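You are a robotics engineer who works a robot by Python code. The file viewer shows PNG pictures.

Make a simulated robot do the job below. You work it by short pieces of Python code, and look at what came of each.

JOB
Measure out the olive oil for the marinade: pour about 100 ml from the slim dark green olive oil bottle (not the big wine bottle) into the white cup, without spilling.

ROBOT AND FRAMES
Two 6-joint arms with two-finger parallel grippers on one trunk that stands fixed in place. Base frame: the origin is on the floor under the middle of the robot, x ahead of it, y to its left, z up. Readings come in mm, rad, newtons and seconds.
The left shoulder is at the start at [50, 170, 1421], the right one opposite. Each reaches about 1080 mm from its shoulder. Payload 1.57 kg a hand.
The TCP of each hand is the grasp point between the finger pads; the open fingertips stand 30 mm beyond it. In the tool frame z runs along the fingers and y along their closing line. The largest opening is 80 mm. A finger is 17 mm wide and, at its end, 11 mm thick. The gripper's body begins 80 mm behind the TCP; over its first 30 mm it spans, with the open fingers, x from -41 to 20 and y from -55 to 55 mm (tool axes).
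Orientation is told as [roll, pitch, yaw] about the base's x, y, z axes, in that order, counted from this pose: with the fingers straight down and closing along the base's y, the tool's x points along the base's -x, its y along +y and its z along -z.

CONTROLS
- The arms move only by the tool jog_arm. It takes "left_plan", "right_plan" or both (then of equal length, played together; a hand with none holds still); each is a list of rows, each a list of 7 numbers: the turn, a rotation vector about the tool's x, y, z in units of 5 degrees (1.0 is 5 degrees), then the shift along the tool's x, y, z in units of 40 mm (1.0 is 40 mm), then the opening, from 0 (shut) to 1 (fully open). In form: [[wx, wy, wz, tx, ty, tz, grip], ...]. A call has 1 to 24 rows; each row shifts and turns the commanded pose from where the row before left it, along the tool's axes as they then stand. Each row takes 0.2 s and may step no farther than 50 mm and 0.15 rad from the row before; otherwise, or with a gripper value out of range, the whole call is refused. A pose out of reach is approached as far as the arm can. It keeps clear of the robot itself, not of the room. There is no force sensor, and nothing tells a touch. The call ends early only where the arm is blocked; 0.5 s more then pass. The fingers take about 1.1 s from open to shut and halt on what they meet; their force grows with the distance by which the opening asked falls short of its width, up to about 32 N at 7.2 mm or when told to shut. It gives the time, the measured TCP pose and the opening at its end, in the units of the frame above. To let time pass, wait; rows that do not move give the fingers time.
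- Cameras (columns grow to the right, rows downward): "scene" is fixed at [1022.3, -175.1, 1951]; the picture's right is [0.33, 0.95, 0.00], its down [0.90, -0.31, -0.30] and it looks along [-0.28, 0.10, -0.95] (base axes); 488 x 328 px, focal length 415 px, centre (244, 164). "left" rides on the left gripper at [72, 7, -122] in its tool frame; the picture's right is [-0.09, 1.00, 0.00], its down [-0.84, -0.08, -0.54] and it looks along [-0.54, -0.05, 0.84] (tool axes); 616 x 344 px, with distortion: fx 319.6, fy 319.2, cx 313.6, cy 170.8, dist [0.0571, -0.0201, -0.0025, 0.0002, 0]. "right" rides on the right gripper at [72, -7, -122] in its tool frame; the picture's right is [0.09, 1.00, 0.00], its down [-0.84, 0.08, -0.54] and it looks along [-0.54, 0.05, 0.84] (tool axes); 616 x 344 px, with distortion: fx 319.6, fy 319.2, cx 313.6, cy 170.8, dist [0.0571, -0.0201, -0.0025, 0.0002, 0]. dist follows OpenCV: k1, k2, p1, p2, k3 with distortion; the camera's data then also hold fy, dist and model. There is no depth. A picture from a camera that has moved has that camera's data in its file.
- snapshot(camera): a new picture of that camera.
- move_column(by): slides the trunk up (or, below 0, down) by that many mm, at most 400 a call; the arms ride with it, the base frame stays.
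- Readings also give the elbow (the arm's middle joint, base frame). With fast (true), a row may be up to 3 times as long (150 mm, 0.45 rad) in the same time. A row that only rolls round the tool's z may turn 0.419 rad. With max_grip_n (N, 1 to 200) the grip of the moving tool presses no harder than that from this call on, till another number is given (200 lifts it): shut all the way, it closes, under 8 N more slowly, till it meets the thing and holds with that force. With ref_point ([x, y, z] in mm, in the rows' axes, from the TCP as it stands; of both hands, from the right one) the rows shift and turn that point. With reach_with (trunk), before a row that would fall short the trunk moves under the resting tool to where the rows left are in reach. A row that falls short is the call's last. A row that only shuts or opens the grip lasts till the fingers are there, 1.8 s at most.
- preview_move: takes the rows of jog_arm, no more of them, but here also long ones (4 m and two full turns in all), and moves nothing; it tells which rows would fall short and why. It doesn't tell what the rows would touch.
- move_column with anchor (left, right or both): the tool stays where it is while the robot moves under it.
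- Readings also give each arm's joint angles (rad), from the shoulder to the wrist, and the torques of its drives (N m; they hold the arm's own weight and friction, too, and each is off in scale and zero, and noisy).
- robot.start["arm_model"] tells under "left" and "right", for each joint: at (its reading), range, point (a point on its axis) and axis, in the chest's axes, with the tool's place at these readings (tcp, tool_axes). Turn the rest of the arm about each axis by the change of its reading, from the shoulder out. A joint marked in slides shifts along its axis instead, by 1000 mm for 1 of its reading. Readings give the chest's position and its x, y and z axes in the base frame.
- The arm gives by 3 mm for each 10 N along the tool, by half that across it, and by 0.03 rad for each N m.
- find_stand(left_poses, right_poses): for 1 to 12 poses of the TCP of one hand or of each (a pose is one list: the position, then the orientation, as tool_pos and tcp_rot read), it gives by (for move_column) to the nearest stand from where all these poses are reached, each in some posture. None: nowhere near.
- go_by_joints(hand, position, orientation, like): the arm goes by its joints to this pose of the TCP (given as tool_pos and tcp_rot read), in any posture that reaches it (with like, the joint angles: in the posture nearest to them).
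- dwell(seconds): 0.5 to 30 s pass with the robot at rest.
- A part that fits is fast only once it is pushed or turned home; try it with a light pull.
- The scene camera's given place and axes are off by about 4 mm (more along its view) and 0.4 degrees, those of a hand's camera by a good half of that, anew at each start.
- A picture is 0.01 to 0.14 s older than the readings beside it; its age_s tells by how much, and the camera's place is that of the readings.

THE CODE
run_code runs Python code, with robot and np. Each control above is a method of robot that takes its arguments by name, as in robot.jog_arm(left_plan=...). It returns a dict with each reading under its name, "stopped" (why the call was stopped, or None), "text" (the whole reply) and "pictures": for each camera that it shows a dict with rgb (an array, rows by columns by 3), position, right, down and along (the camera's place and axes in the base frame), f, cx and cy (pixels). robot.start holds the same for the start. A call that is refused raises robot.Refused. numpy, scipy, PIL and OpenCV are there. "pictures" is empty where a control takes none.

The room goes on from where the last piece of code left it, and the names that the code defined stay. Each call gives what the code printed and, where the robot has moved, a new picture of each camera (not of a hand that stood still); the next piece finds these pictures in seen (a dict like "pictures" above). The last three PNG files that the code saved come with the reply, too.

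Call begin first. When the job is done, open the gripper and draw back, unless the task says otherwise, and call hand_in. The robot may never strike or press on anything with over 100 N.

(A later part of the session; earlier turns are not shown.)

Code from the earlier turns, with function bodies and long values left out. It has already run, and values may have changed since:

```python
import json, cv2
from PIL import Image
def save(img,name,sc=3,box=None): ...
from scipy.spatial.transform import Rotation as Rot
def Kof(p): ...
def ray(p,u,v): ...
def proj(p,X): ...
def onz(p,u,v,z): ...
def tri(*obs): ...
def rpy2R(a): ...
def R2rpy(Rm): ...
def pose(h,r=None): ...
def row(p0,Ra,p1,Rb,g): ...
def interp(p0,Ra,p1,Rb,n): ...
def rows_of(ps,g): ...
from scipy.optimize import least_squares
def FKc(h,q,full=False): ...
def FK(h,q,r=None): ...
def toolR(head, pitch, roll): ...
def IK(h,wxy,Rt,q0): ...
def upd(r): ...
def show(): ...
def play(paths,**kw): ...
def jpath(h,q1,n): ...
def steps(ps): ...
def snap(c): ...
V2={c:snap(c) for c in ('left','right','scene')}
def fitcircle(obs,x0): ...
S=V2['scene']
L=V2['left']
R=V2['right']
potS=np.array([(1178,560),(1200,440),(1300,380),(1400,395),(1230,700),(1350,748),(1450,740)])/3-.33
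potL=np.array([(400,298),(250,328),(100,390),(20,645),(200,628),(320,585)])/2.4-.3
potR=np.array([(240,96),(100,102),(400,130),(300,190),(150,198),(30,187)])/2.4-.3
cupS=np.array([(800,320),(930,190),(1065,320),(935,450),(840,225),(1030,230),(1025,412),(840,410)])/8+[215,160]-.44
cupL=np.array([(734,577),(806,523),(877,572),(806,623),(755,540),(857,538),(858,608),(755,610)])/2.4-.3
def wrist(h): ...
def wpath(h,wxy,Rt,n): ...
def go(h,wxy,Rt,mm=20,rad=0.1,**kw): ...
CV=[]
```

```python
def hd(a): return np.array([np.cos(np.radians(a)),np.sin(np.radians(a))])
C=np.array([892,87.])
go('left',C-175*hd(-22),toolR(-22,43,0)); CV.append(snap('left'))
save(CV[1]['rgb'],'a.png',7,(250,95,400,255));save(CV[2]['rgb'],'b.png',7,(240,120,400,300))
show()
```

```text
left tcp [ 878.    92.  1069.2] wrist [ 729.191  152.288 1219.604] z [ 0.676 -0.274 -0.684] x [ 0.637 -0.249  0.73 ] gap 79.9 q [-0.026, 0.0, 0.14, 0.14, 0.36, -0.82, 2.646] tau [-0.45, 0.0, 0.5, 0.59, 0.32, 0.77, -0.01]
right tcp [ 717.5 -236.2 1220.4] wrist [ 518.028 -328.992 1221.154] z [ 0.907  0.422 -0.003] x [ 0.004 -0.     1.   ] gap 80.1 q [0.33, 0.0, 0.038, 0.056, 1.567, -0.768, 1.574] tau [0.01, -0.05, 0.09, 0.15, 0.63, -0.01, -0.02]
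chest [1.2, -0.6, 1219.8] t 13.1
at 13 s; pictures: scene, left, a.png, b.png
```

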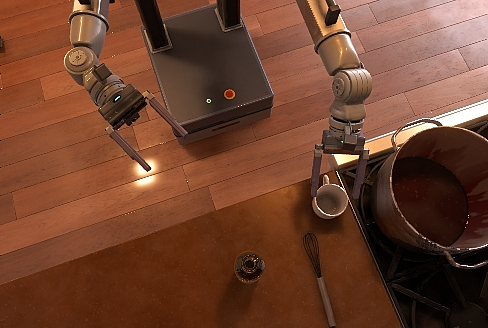

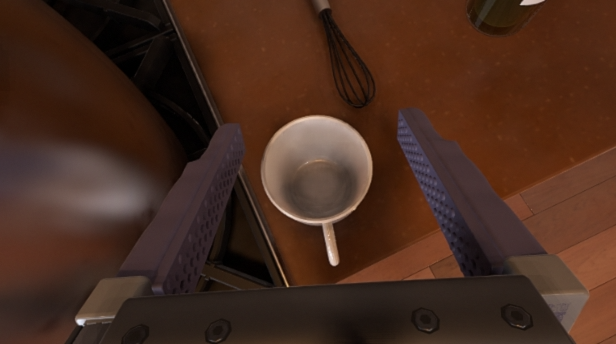

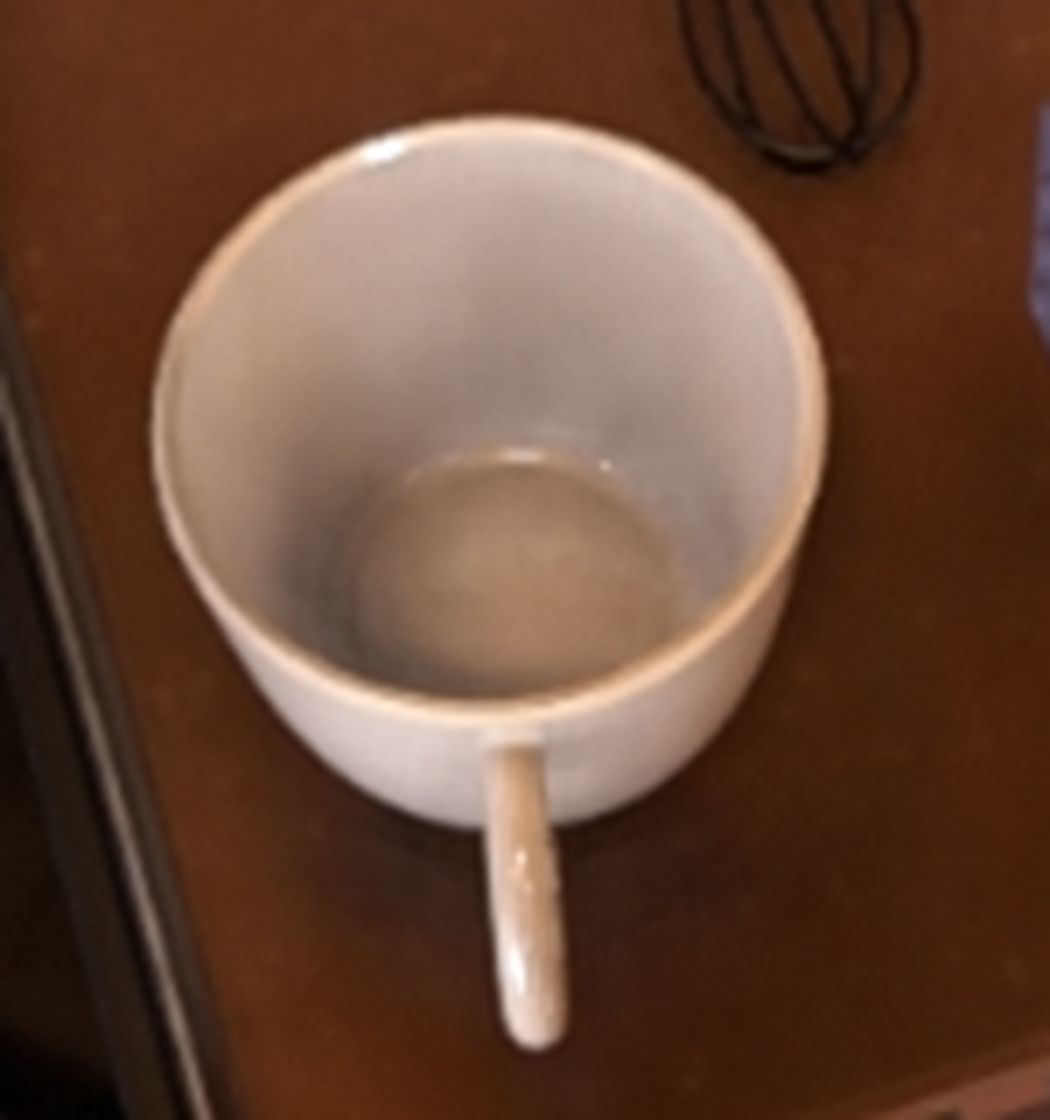

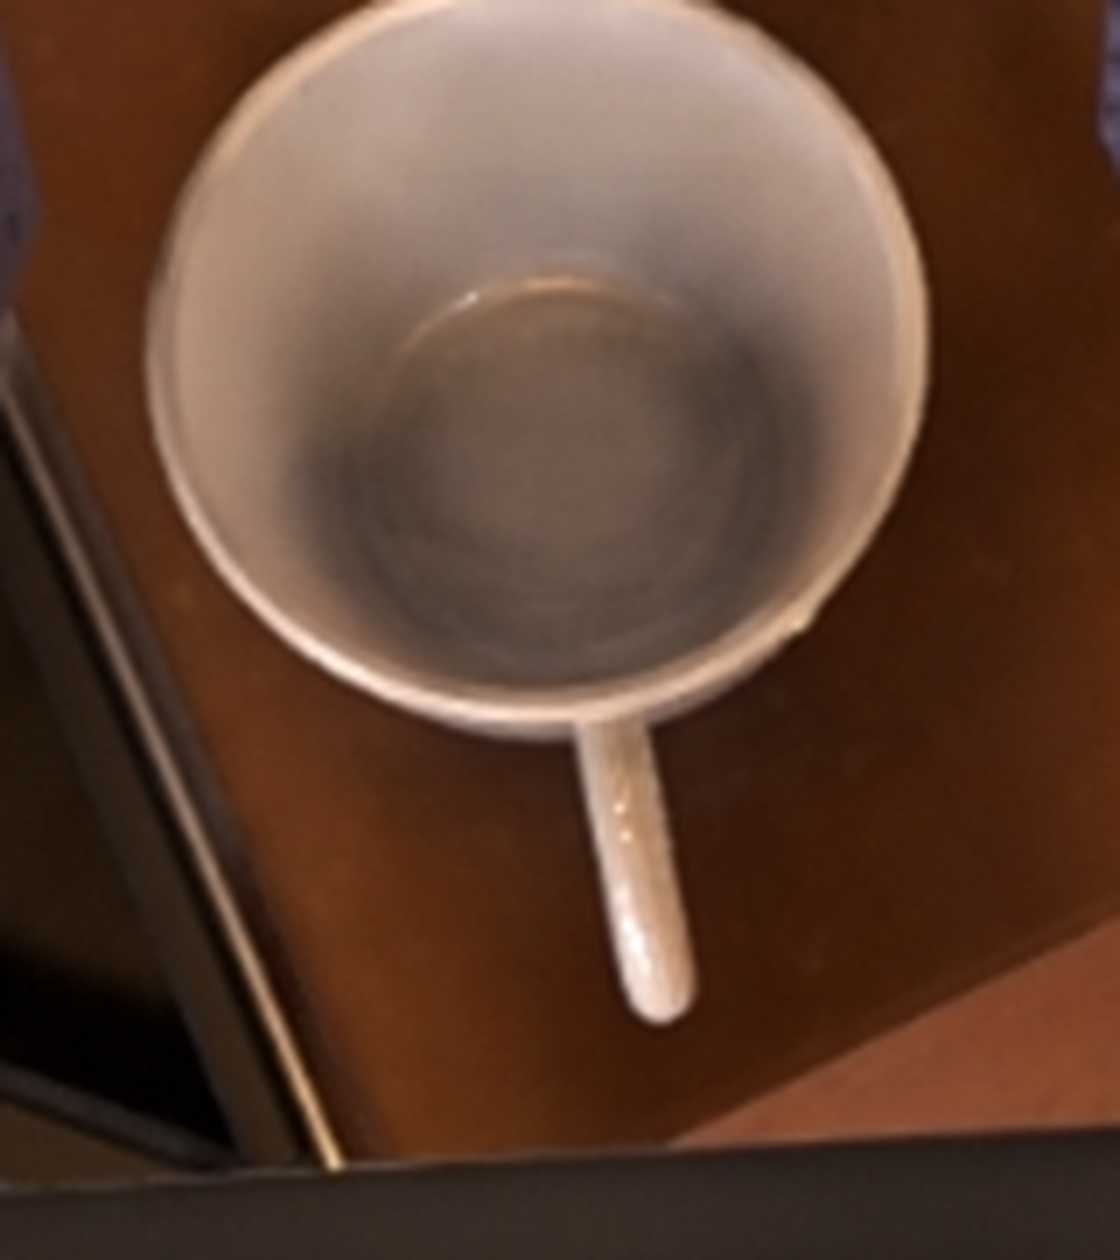

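```python
go('left',C-330*hd(-20),toolR(-20,0,0))
upd(robot.move_column(by=-110)); CV.append(snap('left')); BV=[V2['right'],snap('right')]
upd(robot.move_column(by=-70)); CV.append(snap('left')); BV.append(snap('right'))
save(CV[3]['rgb'],'a.png',2.4)
show()
```

```text
left tcp [ 788.3  123.2 1042.6] wrist [ 581.533  198.347 1043.19 ] z [ 0.94  -0.342 -0.003] x [ 0.003 -0.     1.   ] gap 79.9 q [0.054, 0.0, 0.066, 0.066, 1.567, -0.401, 1.574] tau [0.49, -0.04, -0.06, -0.01, 0.28, -0.07, 0.03]
right tcp [ 718.4 -238.  1040.9] wrist [ 519.113 -331.19  1041.452] z [ 0.906  0.424 -0.003] x [ 0.003 -0.     1.   ] gap 80.1 q [0.33, 0.0, 0.038, 0.056, 1.567, -0.766, 1.574] tau [-0.01, -0.05, -0.27, -0.08, 0.54, 0.01, 0.05]
chest [-0.8, 0.2, 1041.6] t 19.1
at 19 s; pictures: scene, right, left, a.png
```

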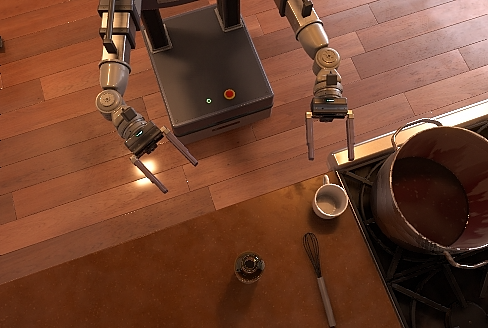

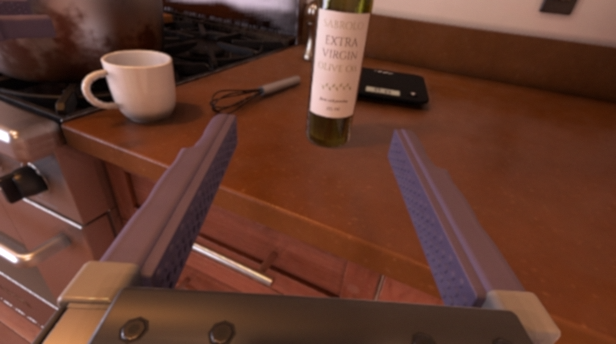

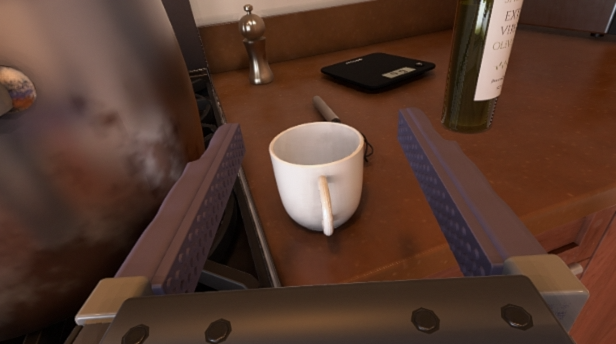

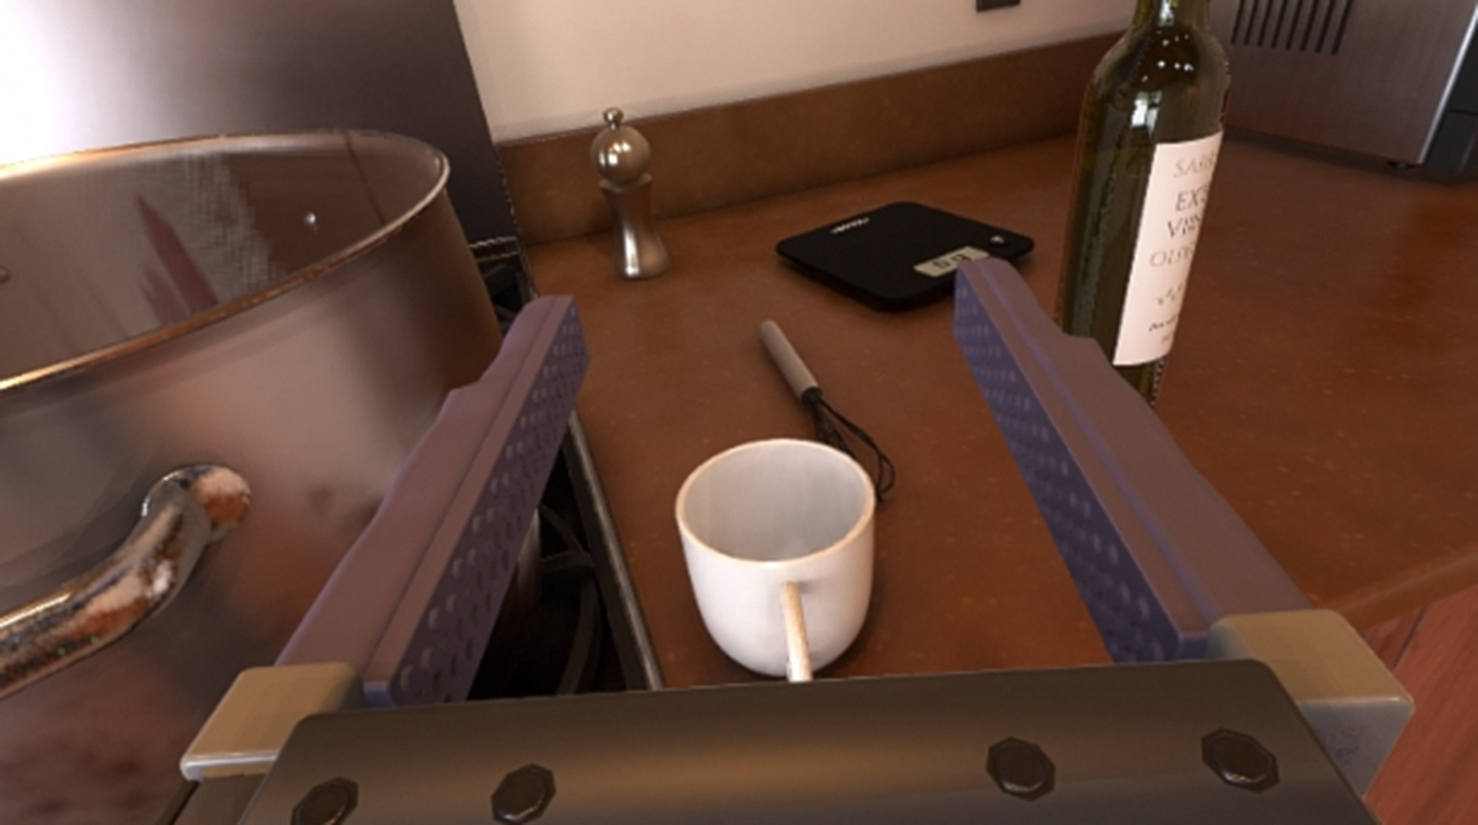

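```python
go('left',C-375*hd(-20)+[0,-15],toolR(-20,0,0))
go('left',C-375*hd(-20)+[0,-15],toolR(-18,0,-85)); CV.append(snap('left')); show()
im=np.rot90(CV[-1]['rgb'],1); save(im,'a.png',2.4)
save(np.clip((CV[3]['rgb']/255.)**.5*255,0,255),'b.png',7,(430,0,530,170))
```

```text
left tcp [ 750.3  130.7 1043.8] wrist [ 541.473  199.897 1042.003] z [ 0.949 -0.315  0.008] x [0.312 0.945 0.094] gap 79.9 q [0.061, 0.0, 0.045, 0.045, 1.597, -0.382, 3.025] tau [-0.32, -0.03, -0.03, -0.04, 0.31, -0.01, -0.08]
right tcp [ 718.4 -237.9 1040.8] wrist [ 519.037 -330.928 1041.361] z [ 0.906  0.423 -0.003] x [0.003 0.    1.   ] gap 80.1 q [0.33, 0.0, 0.038, 0.056, 1.567, -0.766, 1.574] tau [-0.05, -0.05, 0.16, -0.01, 0.63, 0.0, -0.01]
chest [-0.8, 0.2, 1041.6] t 23.7
at 24 s; pictures: scene, left, a.png, b.png
```

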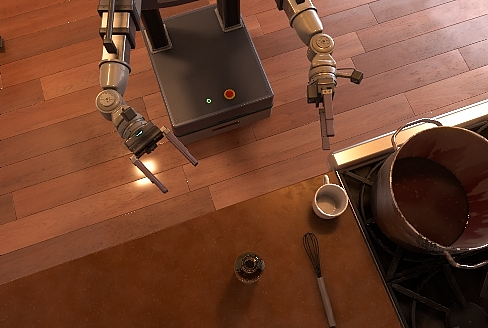

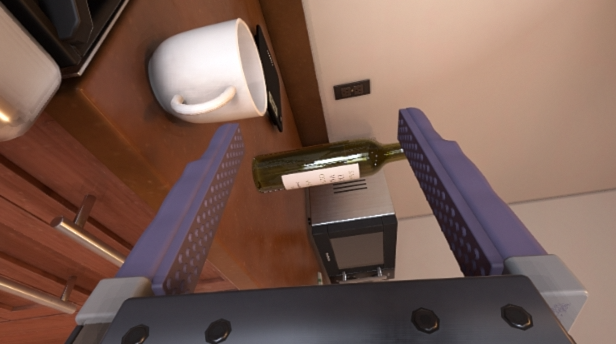

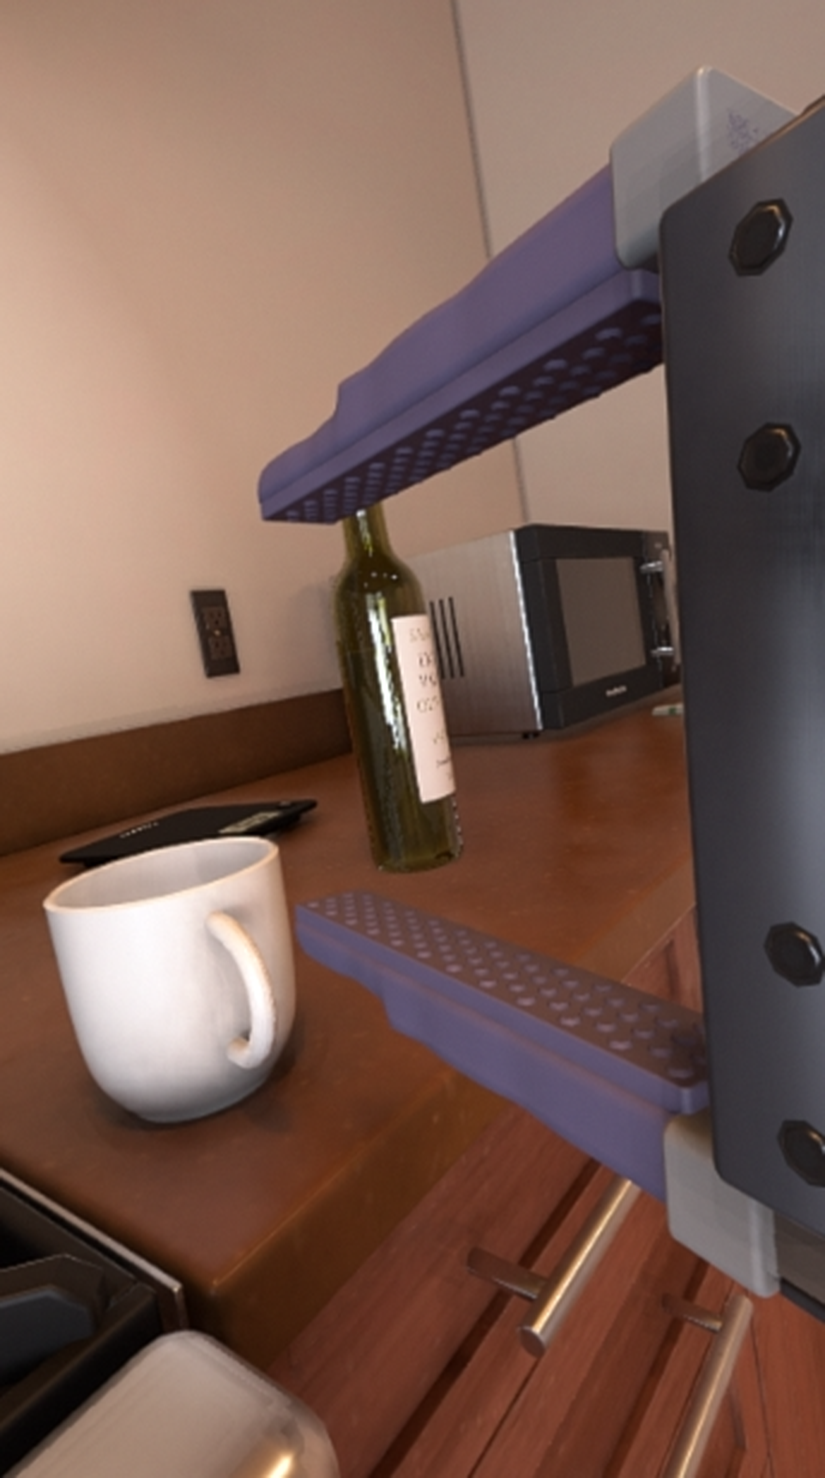

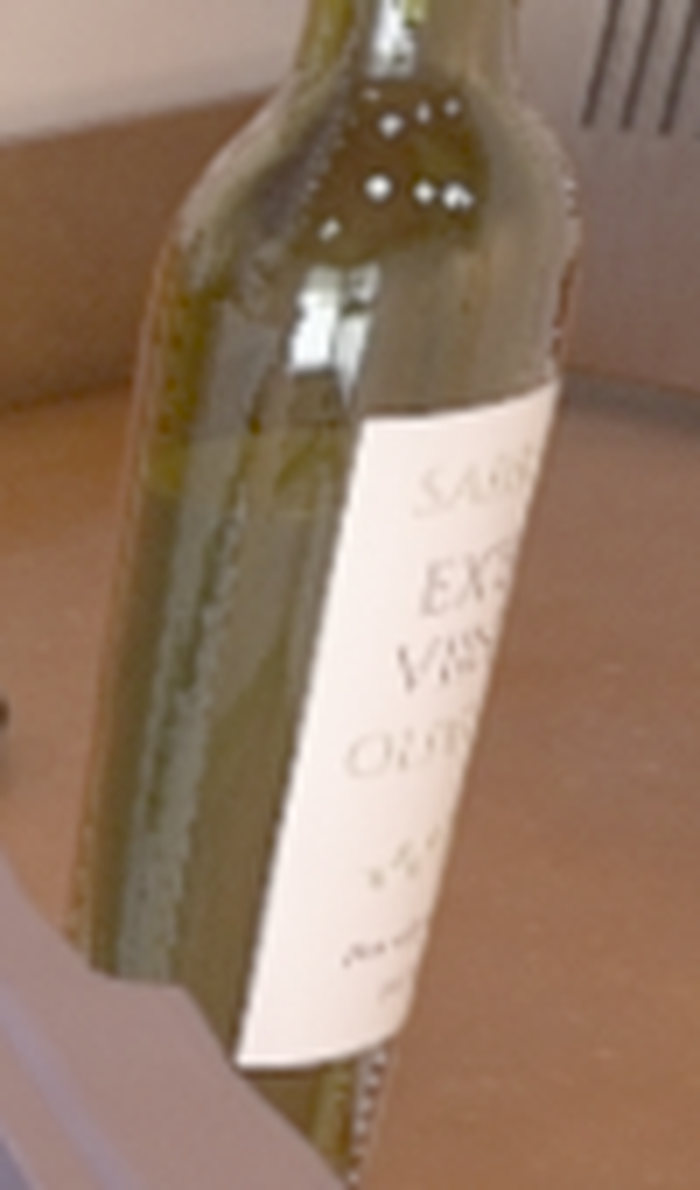

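```python
from scipy import ndimage as ndi
def rays(p,uv):
    d=p.get('dist',np.zeros(5))
    n=cv2.undistortPoints(np.asarray(uv,float).reshape(-1,1,2),Kof(p),np.asarray(d,float))[:,0]
    return n[:,:1]*p['right']+n[:,1:]*p['down']+p['along']
def cupcontour(p):
    c=proj(p,[892,87,965])[0]
    b=p['rgb'][...,2].astype(np.float32)
    up=cv2.resize(b,None,fx=4,fy=4,interpolation=cv2.INTER_CUBIC)
    m=ndi.binary_fill_holes(up>62)
    lab,_=ndi.label(m); m=lab==lab[int(c[1]*4),int(c[0]*4)]
    cs,_=cv2.findContours(m.astype(np.uint8),cv2.RETR_EXTERNAL,cv2.CHAIN_APPROX_NONE)
    pts=(max(cs,key=len)[::10,0]+.5)/4-.5
    # refine along the normal to the steepest edge
    t=np.roll(pts,-2,0)-np.roll(pts,2,0); t/=np.linalg.norm(t,axis=1)[:,None]+1e-9; nn=np.c_[t[:,1],-t[:,0]]
    ss=np.linspace(-2.5,2.5,41); out=[]
    g=p['rgb'][...,1].astype(float)
    for q,n_ in zip(pts,nn):
        xy=q+ss[:,None]*n_; v=ndi.map_coordinates(g,[xy[:,1],xy[:,0]],order=3,prefilter=False)
        dv=np.abs(np.gradient(v)); k=dv.argmax()
        if 2<k<38 and dv[k]>1.5: out.append(xy[k])
    return np.array(out)
CT=[cupcontour(p) for p in CV]
def overlay(p,sets,box,sc):
    im=np.array(Image.fromarray(p['rgb']).crop(box).resize((int((box[2]-box[0])*sc),int((box[3]-box[1])*sc)),Image.LANCZOS))
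    for pts,col in sets:
        for u,v in pts: cv2.circle(im,(int((u+.5-box[0])*sc),int((v+.5-box[1])*sc)),1,col,-1)
    return im
def boxat(p,X,w,h):
    c=proj(p,X)[0]; return (int(c[0]-w/2),int(c[1]-h/2),int(c[0]-w/2)+w,int(c[1]-h/2)+h)
ims=[overlay(p,[(c,(0,255,0))],boxat(p,[892,87,965],150,150),3.2) for p,c in zip(CV,CT)]
Image.fromarray(np.vstack([np.hstack(ims[:3]),np.hstack(ims[3:6])])).save('a.png')
```

```text
at 24 s; pictures: a.png
```

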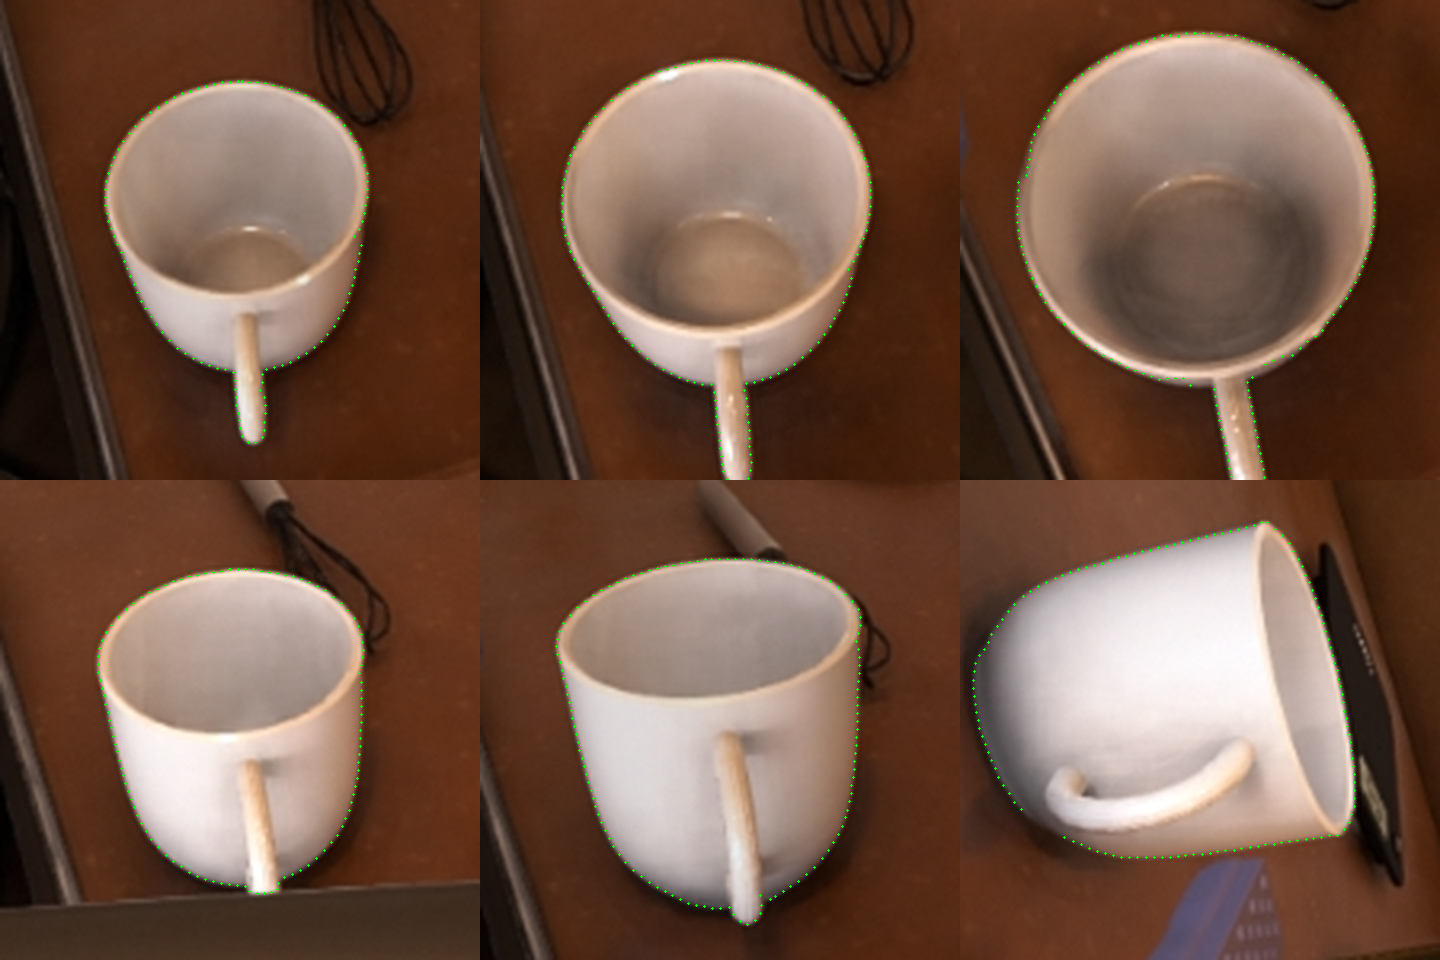

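```python
def adj(p,e):
    B=np.array([p['right'],p['down'],p['along']]).T
    q=dict(p); q['position']=p['position']+B@e[:3]
    B2=B@Rot.from_rotvec(e[3:6]).as_matrix(); q['right'],q['down'],q['along']=B2.T
    return q
fr=np.array([0,.04,.09,.15,.22,.3,.4,.6,.8,1.0])
ff=np.linspace(0,1,101)
from scipy.interpolate import PchipInterpolator as PI
def sil(p,uv,c,zs,rs):
    D=rays(p,uv); o=p['position']
    t=(zs[None,:]-o[2])/D[:,2:3]
    X=o[0]+t*D[:,:1]-c[0]; Y=o[1]+t*D[:,1:2]-c[1]
    d=np.hypot(X,Y)-rs[None,:]
    k=d.argmin(1); i=np.arange(len(D))
    # convert horizontal miss to a miss across the ray
    nx,ny=X[i,k],Y[i,k]; nn=np.hypot(nx,ny); Dn=D/np.linalg.norm(D,axis=1)[:,None]
    al=(nx*Dn[:,0]+ny*Dn[:,1])/nn
    return d[i,k]/np.sqrt(1+(al/Dn[:,2])**2)
use=[]
for p,c in zip(CV,CT):
    m=np.ones(len(c),bool)
    hp=proj(p,[[892+np.cos(2.78)*r_,87+np.sin(2.78)*r_,z_] for r_ in np.linspace(40,70,8) for z_ in np.linspace(935,990,10)])
    for q in hp: m&=np.linalg.norm(c-q,axis=1)>6
    m&=c[:,1]<278
    use.append(c[m])
def unpack(x):
    c=x[:2]; z0,z1=x[2:4]; rs=PI(fr,x[4:14])(ff); return c,z0+(z1-z0)*ff,rs,x[14:20],x[20:].reshape(-1,6)
def f(x):
    c,zs,rs,e,ev=unpack(x); out=[]
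    for p,uv,e2 in zip(CV,use,ev): out.append(sil(adj(p,e+e2),uv,c,zs,rs)/0.25)
    out.append(e/[2,2,2,.005,.005,.005]); out.append((ev/[.5,.5,.5,.002,.002,.002]).ravel())
    out.append(np.diff(np.diff(x[4:14])/np.diff(fr))/40)
    return np.concatenate(out)
x0=np.r_[892,87,912,998,[22,26,30,33,35,36,37,38,38.5,39],np.zeros(6+6*len(CV))]
res=least_squares(f,x0,loss='soft_l1',x_scale=np.r_[np.ones(14),np.tile([1,1,1,.003,.003,.003],1+len(CV))])
c,zs,rs,eL,ev=unpack(res.x); print(c,zs[0],zs[-1],res.x[4:14],eL,np.median(abs(res.fun))*.25); print(ev)
CUP=dict(c=c,zs=zs,rs=rs)
CVa=[adj(p,eL+e2) for p,e2 in zip(CV,ev)]
th=np.linspace(0,2*np.pi,60)
def circ(c,z,r,th=th): return np.c_[c[0]+r*np.cos(th),c[1]+r*np.sin(th),np.full(len(th),z)]
# floor ring highlight
print(tri((CVa[1],250+525/7-.43,95+457/7-.43),(CVa[2],240+560/7-.43,120+285/7-.43)))
for p,uv in ((CVa[1],np.array([(410,478),(525,457),(607,465)])/7+[250,95]-.43),(CVa[2],np.array([(400,350),(470,297),(560,285),(670,305)])/7+[240,120]-.43),(CVa[0],np.array([(750,432),(780,426),(805,432)])/2.4-.3)):
    for z in (914,918,922): print(z,[round(float(np.linalg.norm(onz(p,u,v,z)[:2]-c)),1) for u,v in uv])
```

```text
[843.334 103.972] 1043.9060344288644 1044.695413820921 [ 0.302  0.27   0.29   0.222  0.016 -0.166  0.04   0.069  0.151  0.068] [ -0.063  13.806 189.076   0.      0.     -0.   ] 0.017236124458044486
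[[ -0.034  -0.458  38.748   0.     -0.      0.   ]
 [ -0.267   1.914  -0.601   0.      0.     -0.   ]
 [  4.548  24.035 -31.018   0.01    0.     -0.   ]
 [  5.682   6.007  34.37   -0.      0.     -0.   ]
 [ -0.907 -50.752  -0.643   0.     -0.     -0.   ]
 [ -0.309 -75.022  30.74    0.      0.     -0.   ]]
(array([ 843.382,  104.101, 1044.516]), [0.1, 0.1])
914 [58.6, 58.7, 57.8]
918 [56.8, 56.9, 56.0]
922 [55.0, 55.1, 54.2]
914 [37.6, 39.2, 38.7, 36.9]
918 [36.4, 38.0, 37.5, 35.8]
922 [35.3, 36.8, 36.3, 34.7]
914 [77.5, 78.0, 76.2]
918 [75.1, 75.6, 73.8]
922 [72.8, 73.2, 71.5]
at 24 s; pictures: none, as the robot has not moved
```

```python
def rob(r): return np.sign(r)*np.sqrt(2*(np.sqrt(1+r*r)-1))
def f(x):
    c,zs,rs,e,ev=unpack(x); out=[]
    for p,uv,e2 in zip(CV,use,ev):
        q=adj(p,e+e2); dist=np.linalg.norm(q['position']-[c[0],c[1],zs[60]])
        out.append(rob(sil(q,uv,c,zs,rs)/dist*320/0.4))
    out.append(e/[2,2,2,.005,.005,.005]); out.append((ev/[.5,.5,.5,.002,.002,.002]).ravel())
    out.append(np.diff(np.diff(x[4:14])/np.diff(fr))/40); out.append([(x[2]-912)/3])
    return np.concatenate(out)
res=least_squares(f,x0,x_scale=np.r_[np.ones(14),np.tile([1,1,1,.003,.003,.003],1+len(CV))])
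c,zs,rs,eL,ev=unpack(res.x); print(c,zs[0],zs[-1],res.x[4:14],eL,np.median(abs(res.fun))*.4); print(ev)
CUP=dict(c=c,zs=zs,rs=rs)
CVa=[adj(p,eL+e2) for p,e2 in zip(CV,ev)]
print(tri((CVa[1],250+525/7-.43,95+457/7-.43),(CVa[2],240+560/7-.43,120+285/7-.43)))
for p,uv in ((CVa[1],np.array([(410,478),(525,457),(607,465)])/7+[250,95]-.43),(CVa[2],np.array([(400,350),(470,297),(560,285),(670,305)])/7+[240,120]-.43),(CVa[0],np.array([(750,432),(780,426),(805,432)])/2.4-.3)):
    for z in (914,918,922): print(z,[round(float(np.linalg.norm(onz(p,u,v,z)[:2]-c)),1) for u,v in uv])
ims=[overlay(p,[(proj(p,circ(c,zs[-1],rs[-1])),(0,255,0)),(proj(p,circ(c,zs[-1]-1.5,rs[-1]-3.5)),(255,0,0)),(proj(p,circ(c,zs[0],rs[0])),(0,0,255)),(proj(p,circ(c,zs[0]+6,22)),(0,255,255))],boxat(p,[892,87,965],150,150),3.2) for p in CVa]
Image.fromarray(np.vstack([np.hstack(ims[:3]),np.hstack(ims[3:6])])).save('a.png')
```

```text
[894.623  88.906] 912.2799577444623 992.5001670515716 [17.248 23.275 26.621 30.074 33.278 35.259 36.38  37.502 37.925 38.548] [-1.544 -0.7    0.063 -0.007 -0.    -0.001] 0.09859612456987088
[[ 0.05   0.024  0.146  0.     0.     0.   ]
 [-0.419 -0.228 -0.164  0.002 -0.001 -0.001]
 [-0.237  0.24   0.085 -0.003 -0.001  0.   ]
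 [ 0.365 -0.174 -0.096  0.001  0.001  0.   ]
 [ 0.237  0.072 -0.001 -0.001  0.001  0.   ]
 [-0.093  0.023  0.035 -0.    -0.001 -0.   ]]
(array([914.498,  79.794, 929.461]), [0.4, 0.4])
914 [30.2, 28.5, 30.1]
918 [28.5, 26.8, 28.6]
922 [26.9, 25.0, 27.1]
914 [28.3, 27.8, 26.2, 27.2]
918 [27.3, 26.7, 25.1, 26.3]
922 [26.3, 25.6, 24.0, 25.4]
914 [32.1, 32.1, 31.3]
918 [29.9, 29.7, 29.3]
922 [27.6, 27.4, 27.3]
at 24 s; pictures: a.png
```

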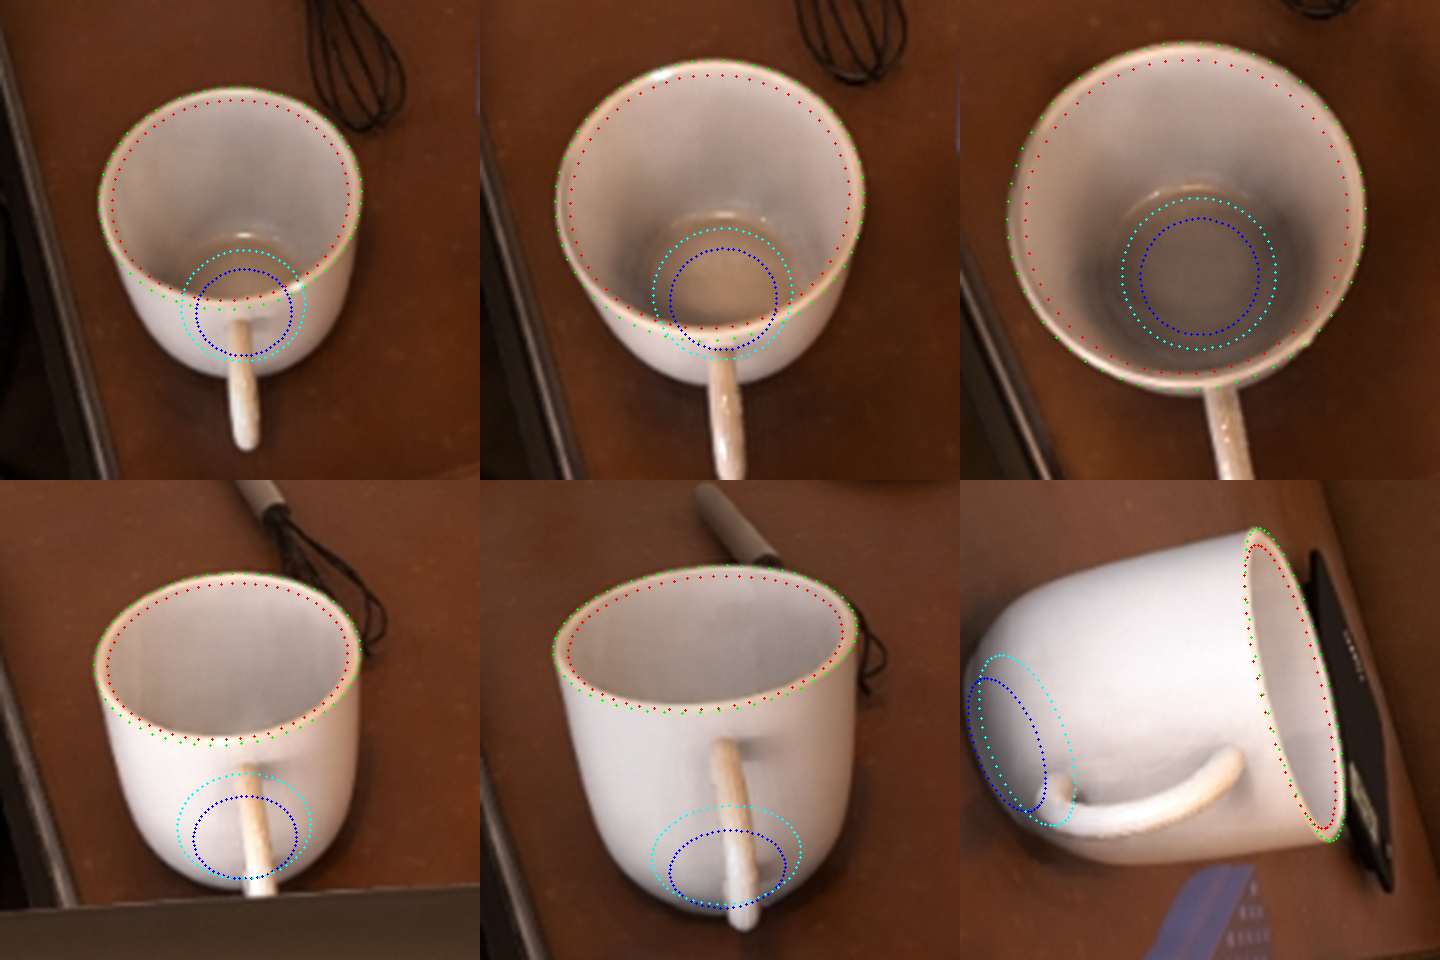

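```python
go('left',C-375*hd(-20)+[0,-15],toolR(-22,0,0))
def gam(p,g=.55):
    q=dict(p); q['rgb']=np.clip((p['rgb']/255.)**g*255,0,255).astype(np.uint8); return q
B0=np.array([979,-148.])
def outline(p,c,zs,rs):
    d=np.r_[c,0][:2]-p['position'][:2]; d/=np.linalg.norm(d); n=np.array([-d[1],d[0]])
    return np.vstack([proj(p,np.c_[c[0]+sg*rs*n[0],c[1]+sg*rs*n[1],zs]) for sg in(-1,1)])
bz=np.array([913,918,1095,1108,1118,1128,1138,1175,1178,1194.]); br=np.array([25,28,28,26,20,15,13.5,12.5,13.5,13.])
zz=np.linspace(913,1194,60)
def bov(p,sc,c=B0,h=220):
    return overlay(gam(p),[(outline(p,c,zz,np.interp(zz,bz,br)),(0,255,0)),(proj(p,circ(c,bz[-1],br[-1])[::3]),(255,0,0)),(proj(p,circ(c,bz[0],br[0])[::3]),(255,0,0))],boxat(p,[*c,1060],90,h),sc)
Lb=[adj(V2['left'],eL),CVa[3],CVa[4]]
Image.fromarray(np.hstack([bov(p,4.5) for p in [BV[0],Lb[0],BV[1],Lb[1]]])).save('a.png')
p=CVa[5]; Image.fromarray(overlay(gam(p),[(outline(p,B0,zz,np.interp(zz,bz,br)),(0,255,0))],(240,125,420,205),8)).save('b.png')
```

```text
at 27 s; pictures: scene, left, a.png, b.png
```

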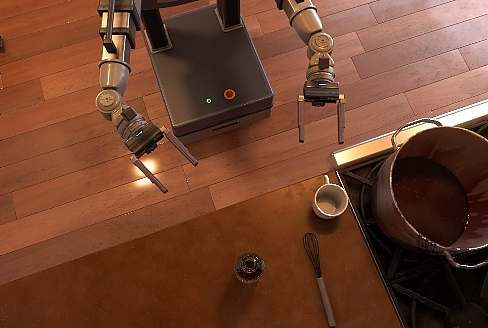

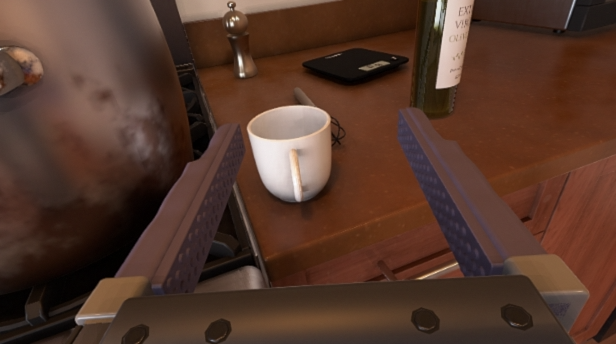

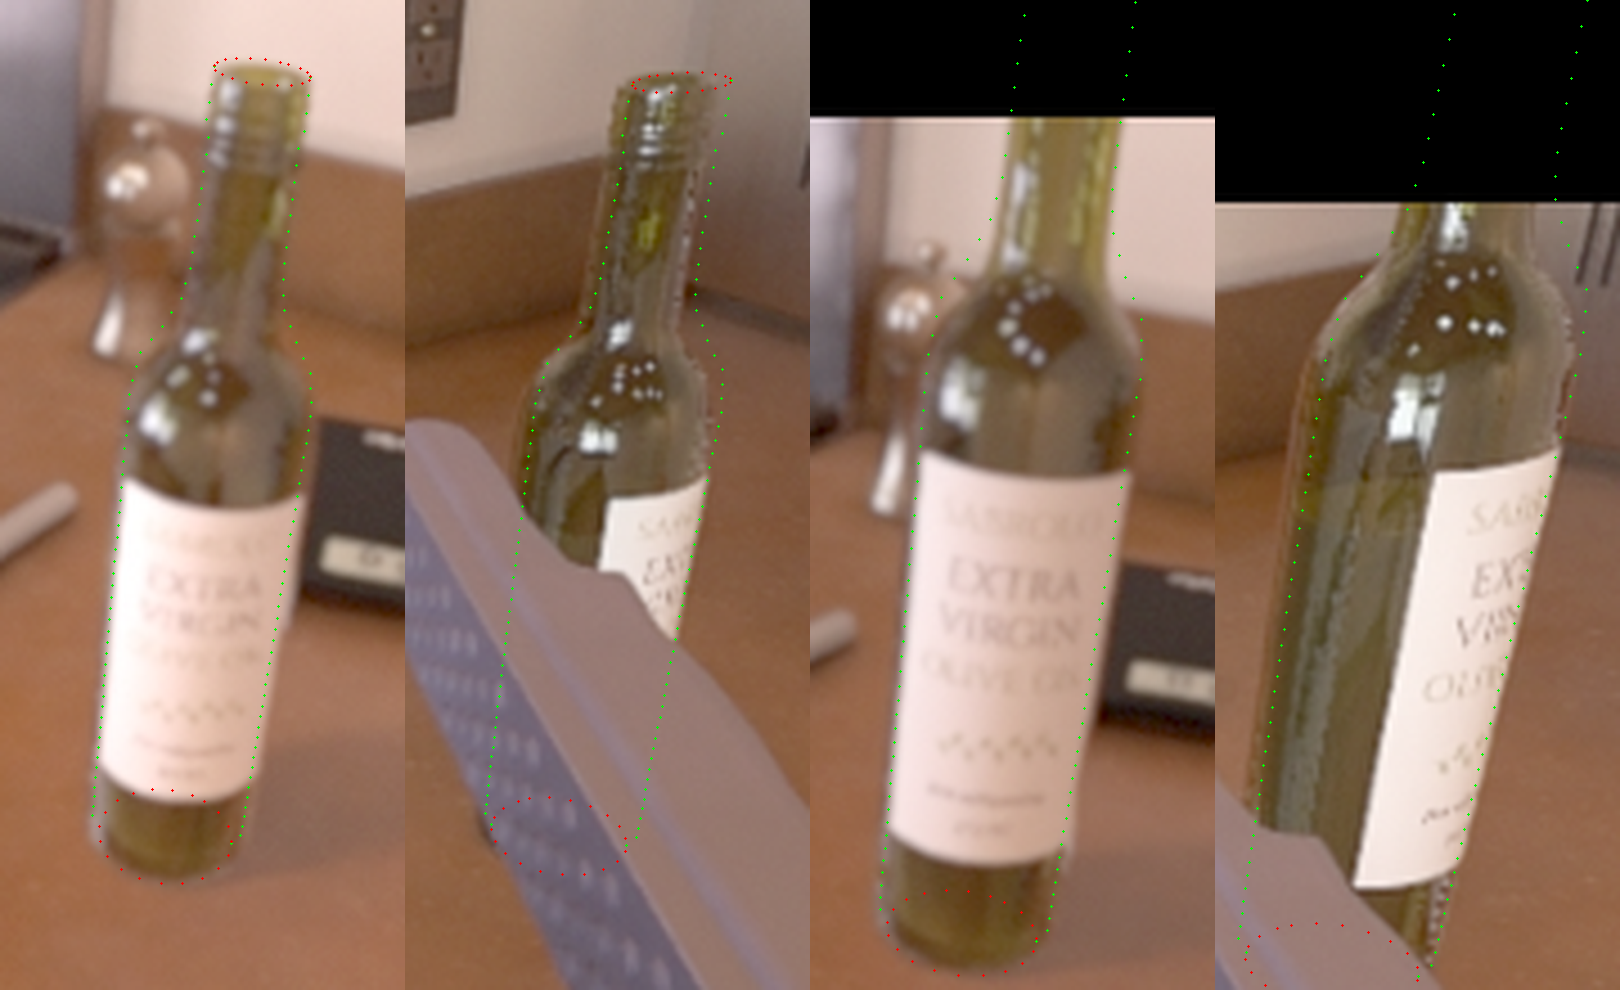

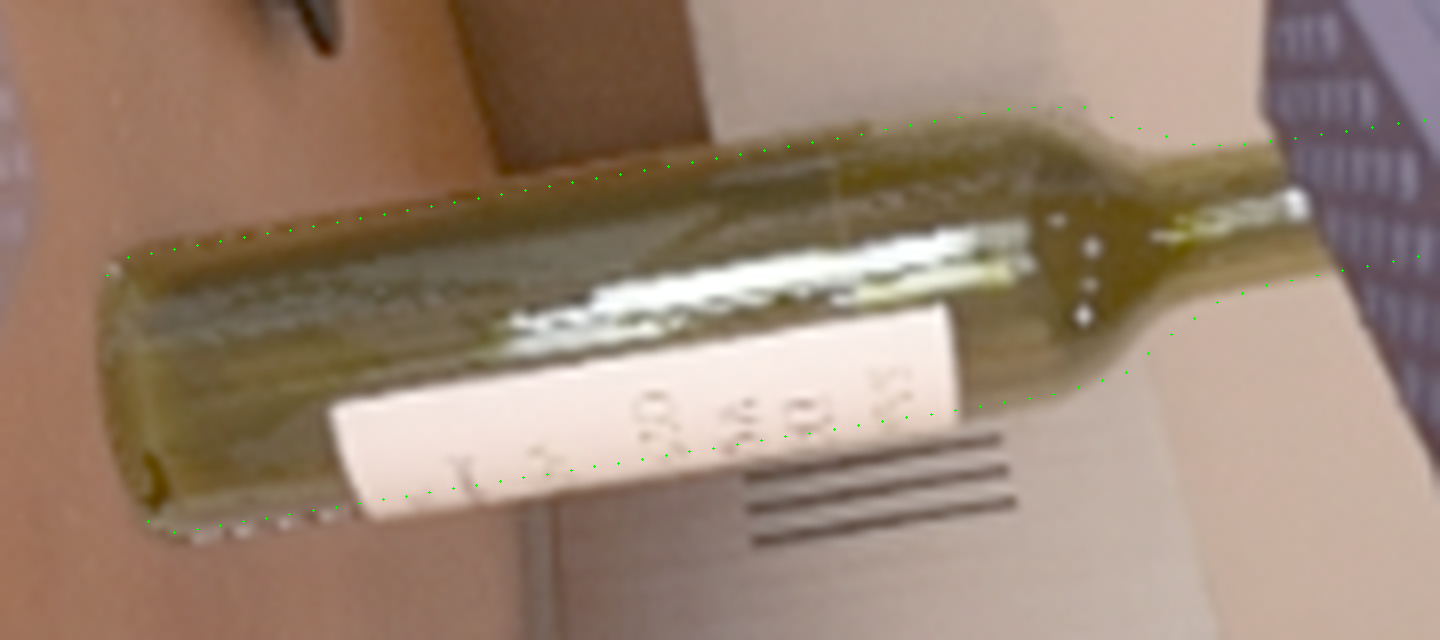

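```python
upd(robot.move_column(by=-24))
B0=np.array([979,-147.]); HG=22
go('right',B0-(220+105)*hd(HG),toolR(HG,0,0)); show()
pr=snap('right'); BV.append(pr)
br=np.array([26,29.7,29.7,27.5,21,15,13.2,12.5,13.3,13.]); bz=np.array([913,918,1088,1101,1111,1121,1131,1175,1178,1193.])
Image.fromarray(overlay(gam(pr,.7),[(outline(pr,B0,zz,np.interp(zz,bz,br)),(0,255,0)),(proj(pr,circ(B0,bz[0],br[0])[::3]),(255,0,0))],(200,0,430,260),4)).save('a.png')
```

```text
left tcp [ 742.9  118.1 1014.8] wrist [ 538.634  199.787 1016.418] z [ 0.928 -0.371 -0.007] x [0.009 0.002 1.   ] gap 79.9 q [0.061, 0.0, 0.045, 0.045, 1.555, -0.44, 1.59] tau [0.05, -0.01, 0.1, 0.18, 0.42, -0.01, -0.03]
right tcp [ 881.1 -186.  1016.5] wrist [ 677.336 -268.947 1016.68 ] z [ 0.926  0.377 -0.001] x [-0.001  0.004  1.   ] gap 80.1 q [0.155, 0.0, 0.108, 0.126, 1.571, -0.543, 1.567] tau [-0.14, -0.06, -0.55, -0.57, 0.53, 0.06, -0.04]
chest [-0.5, -0.9, 1016.5] t 30.4
at 30 s; pictures: scene, right, left, a.png
```

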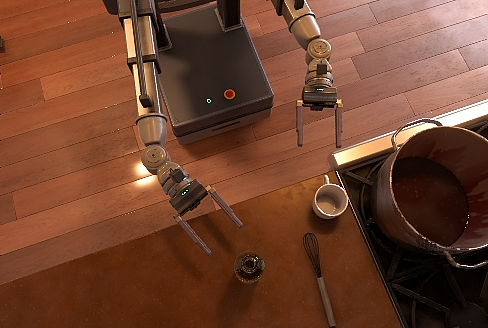

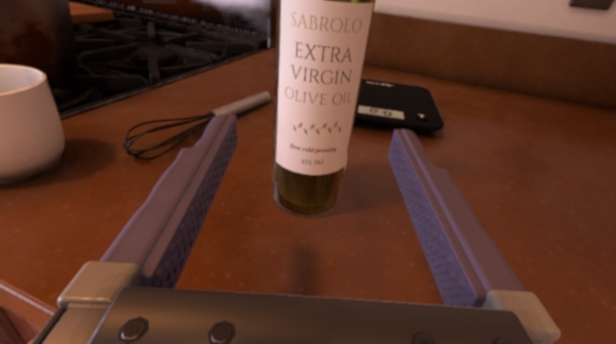

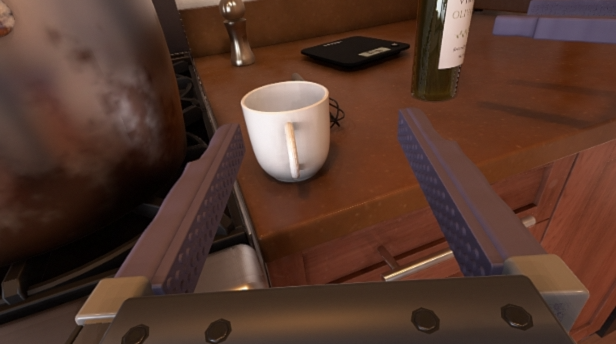

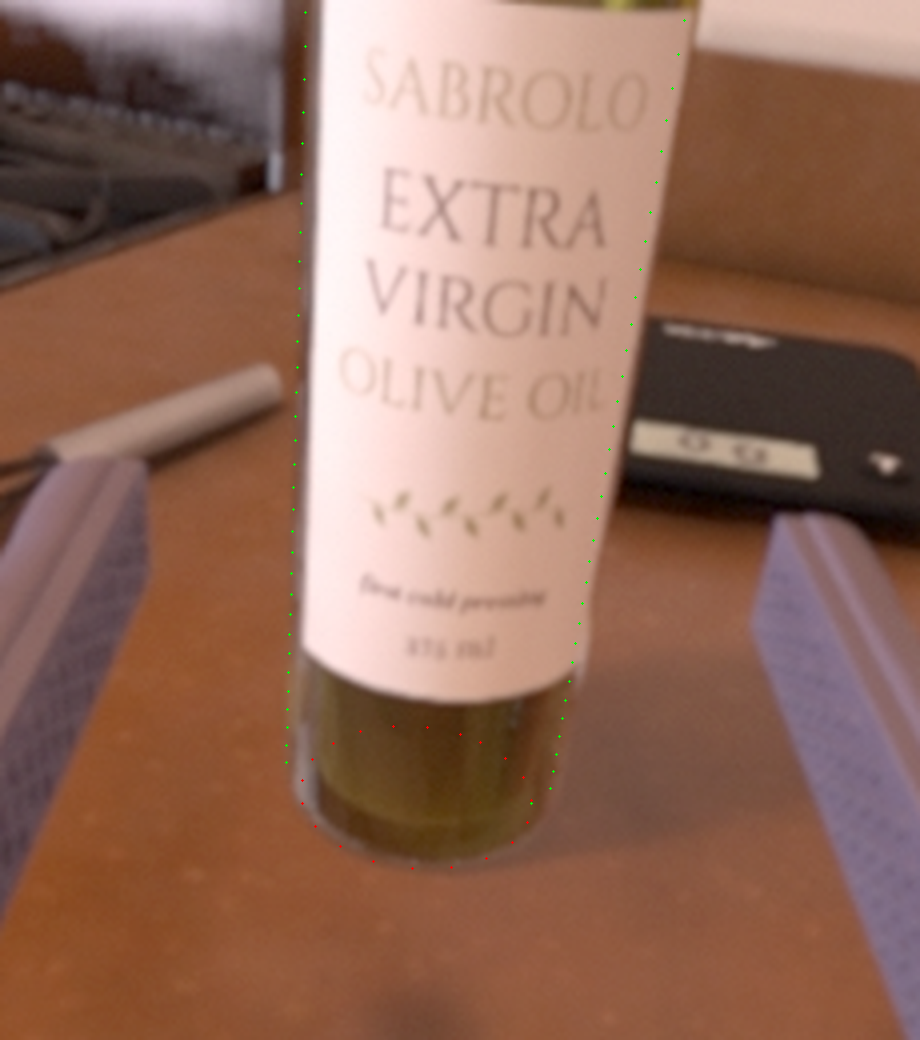

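```python
B0=np.array([979.5,-148.])
go('right',B0-(220+40)*hd(HG),toolR(HG,0,0),mm=15)
go('right',B0-(220-2)*hd(HG),toolR(HG,0,0),mm=10); show()
pr=snap('right'); ps_=snap('scene'); pl=snap('left')
p,Rm=pose('right')
tips=np.array([p+Rm@[a,b,c_] for a in(-8.5,8.5) for b in(-40,40) for c_ in (30,0,-30)])
Image.fromarray(overlay(gam(pr,.7),[(outline(pr,B0,zz,np.interp(zz,bz,br)),(0,255,0)),(proj(pr,tips),(255,0,0))],(130,0,500,300),3.5)).save('a.png')
save(ps_['rgb'],'b.png',8,(190,220,290,310))
```

```text
left tcp [ 743.6  118.  1015.6] wrist [ 539.496  200.095 1017.03 ] z [ 0.928 -0.373 -0.006] x [0.008 0.002 1.   ] gap 79.9 q [0.061, 0.0, 0.045, 0.045, 1.555, -0.44, 1.59] tau [0.04, -0.01, 0.12, 0.18, 0.4, 0.02, 0.0]
right tcp [ 977.3 -146.7 1016.6] wrist [ 773.355 -229.202 1016.328] z [0.927 0.375 0.001] x [ 0.    -0.004  1.   ] gap 80.1 q [0.082, 0.0, 0.155, 0.171, 1.574, -0.466, 1.571] tau [-0.71, -0.06, 0.44, 0.44, 0.33, 0.08, 0.04]
chest [-0.5, -0.9, 1016.5] t 33.1
at 33 s; pictures: scene, right, a.png, b.png
```

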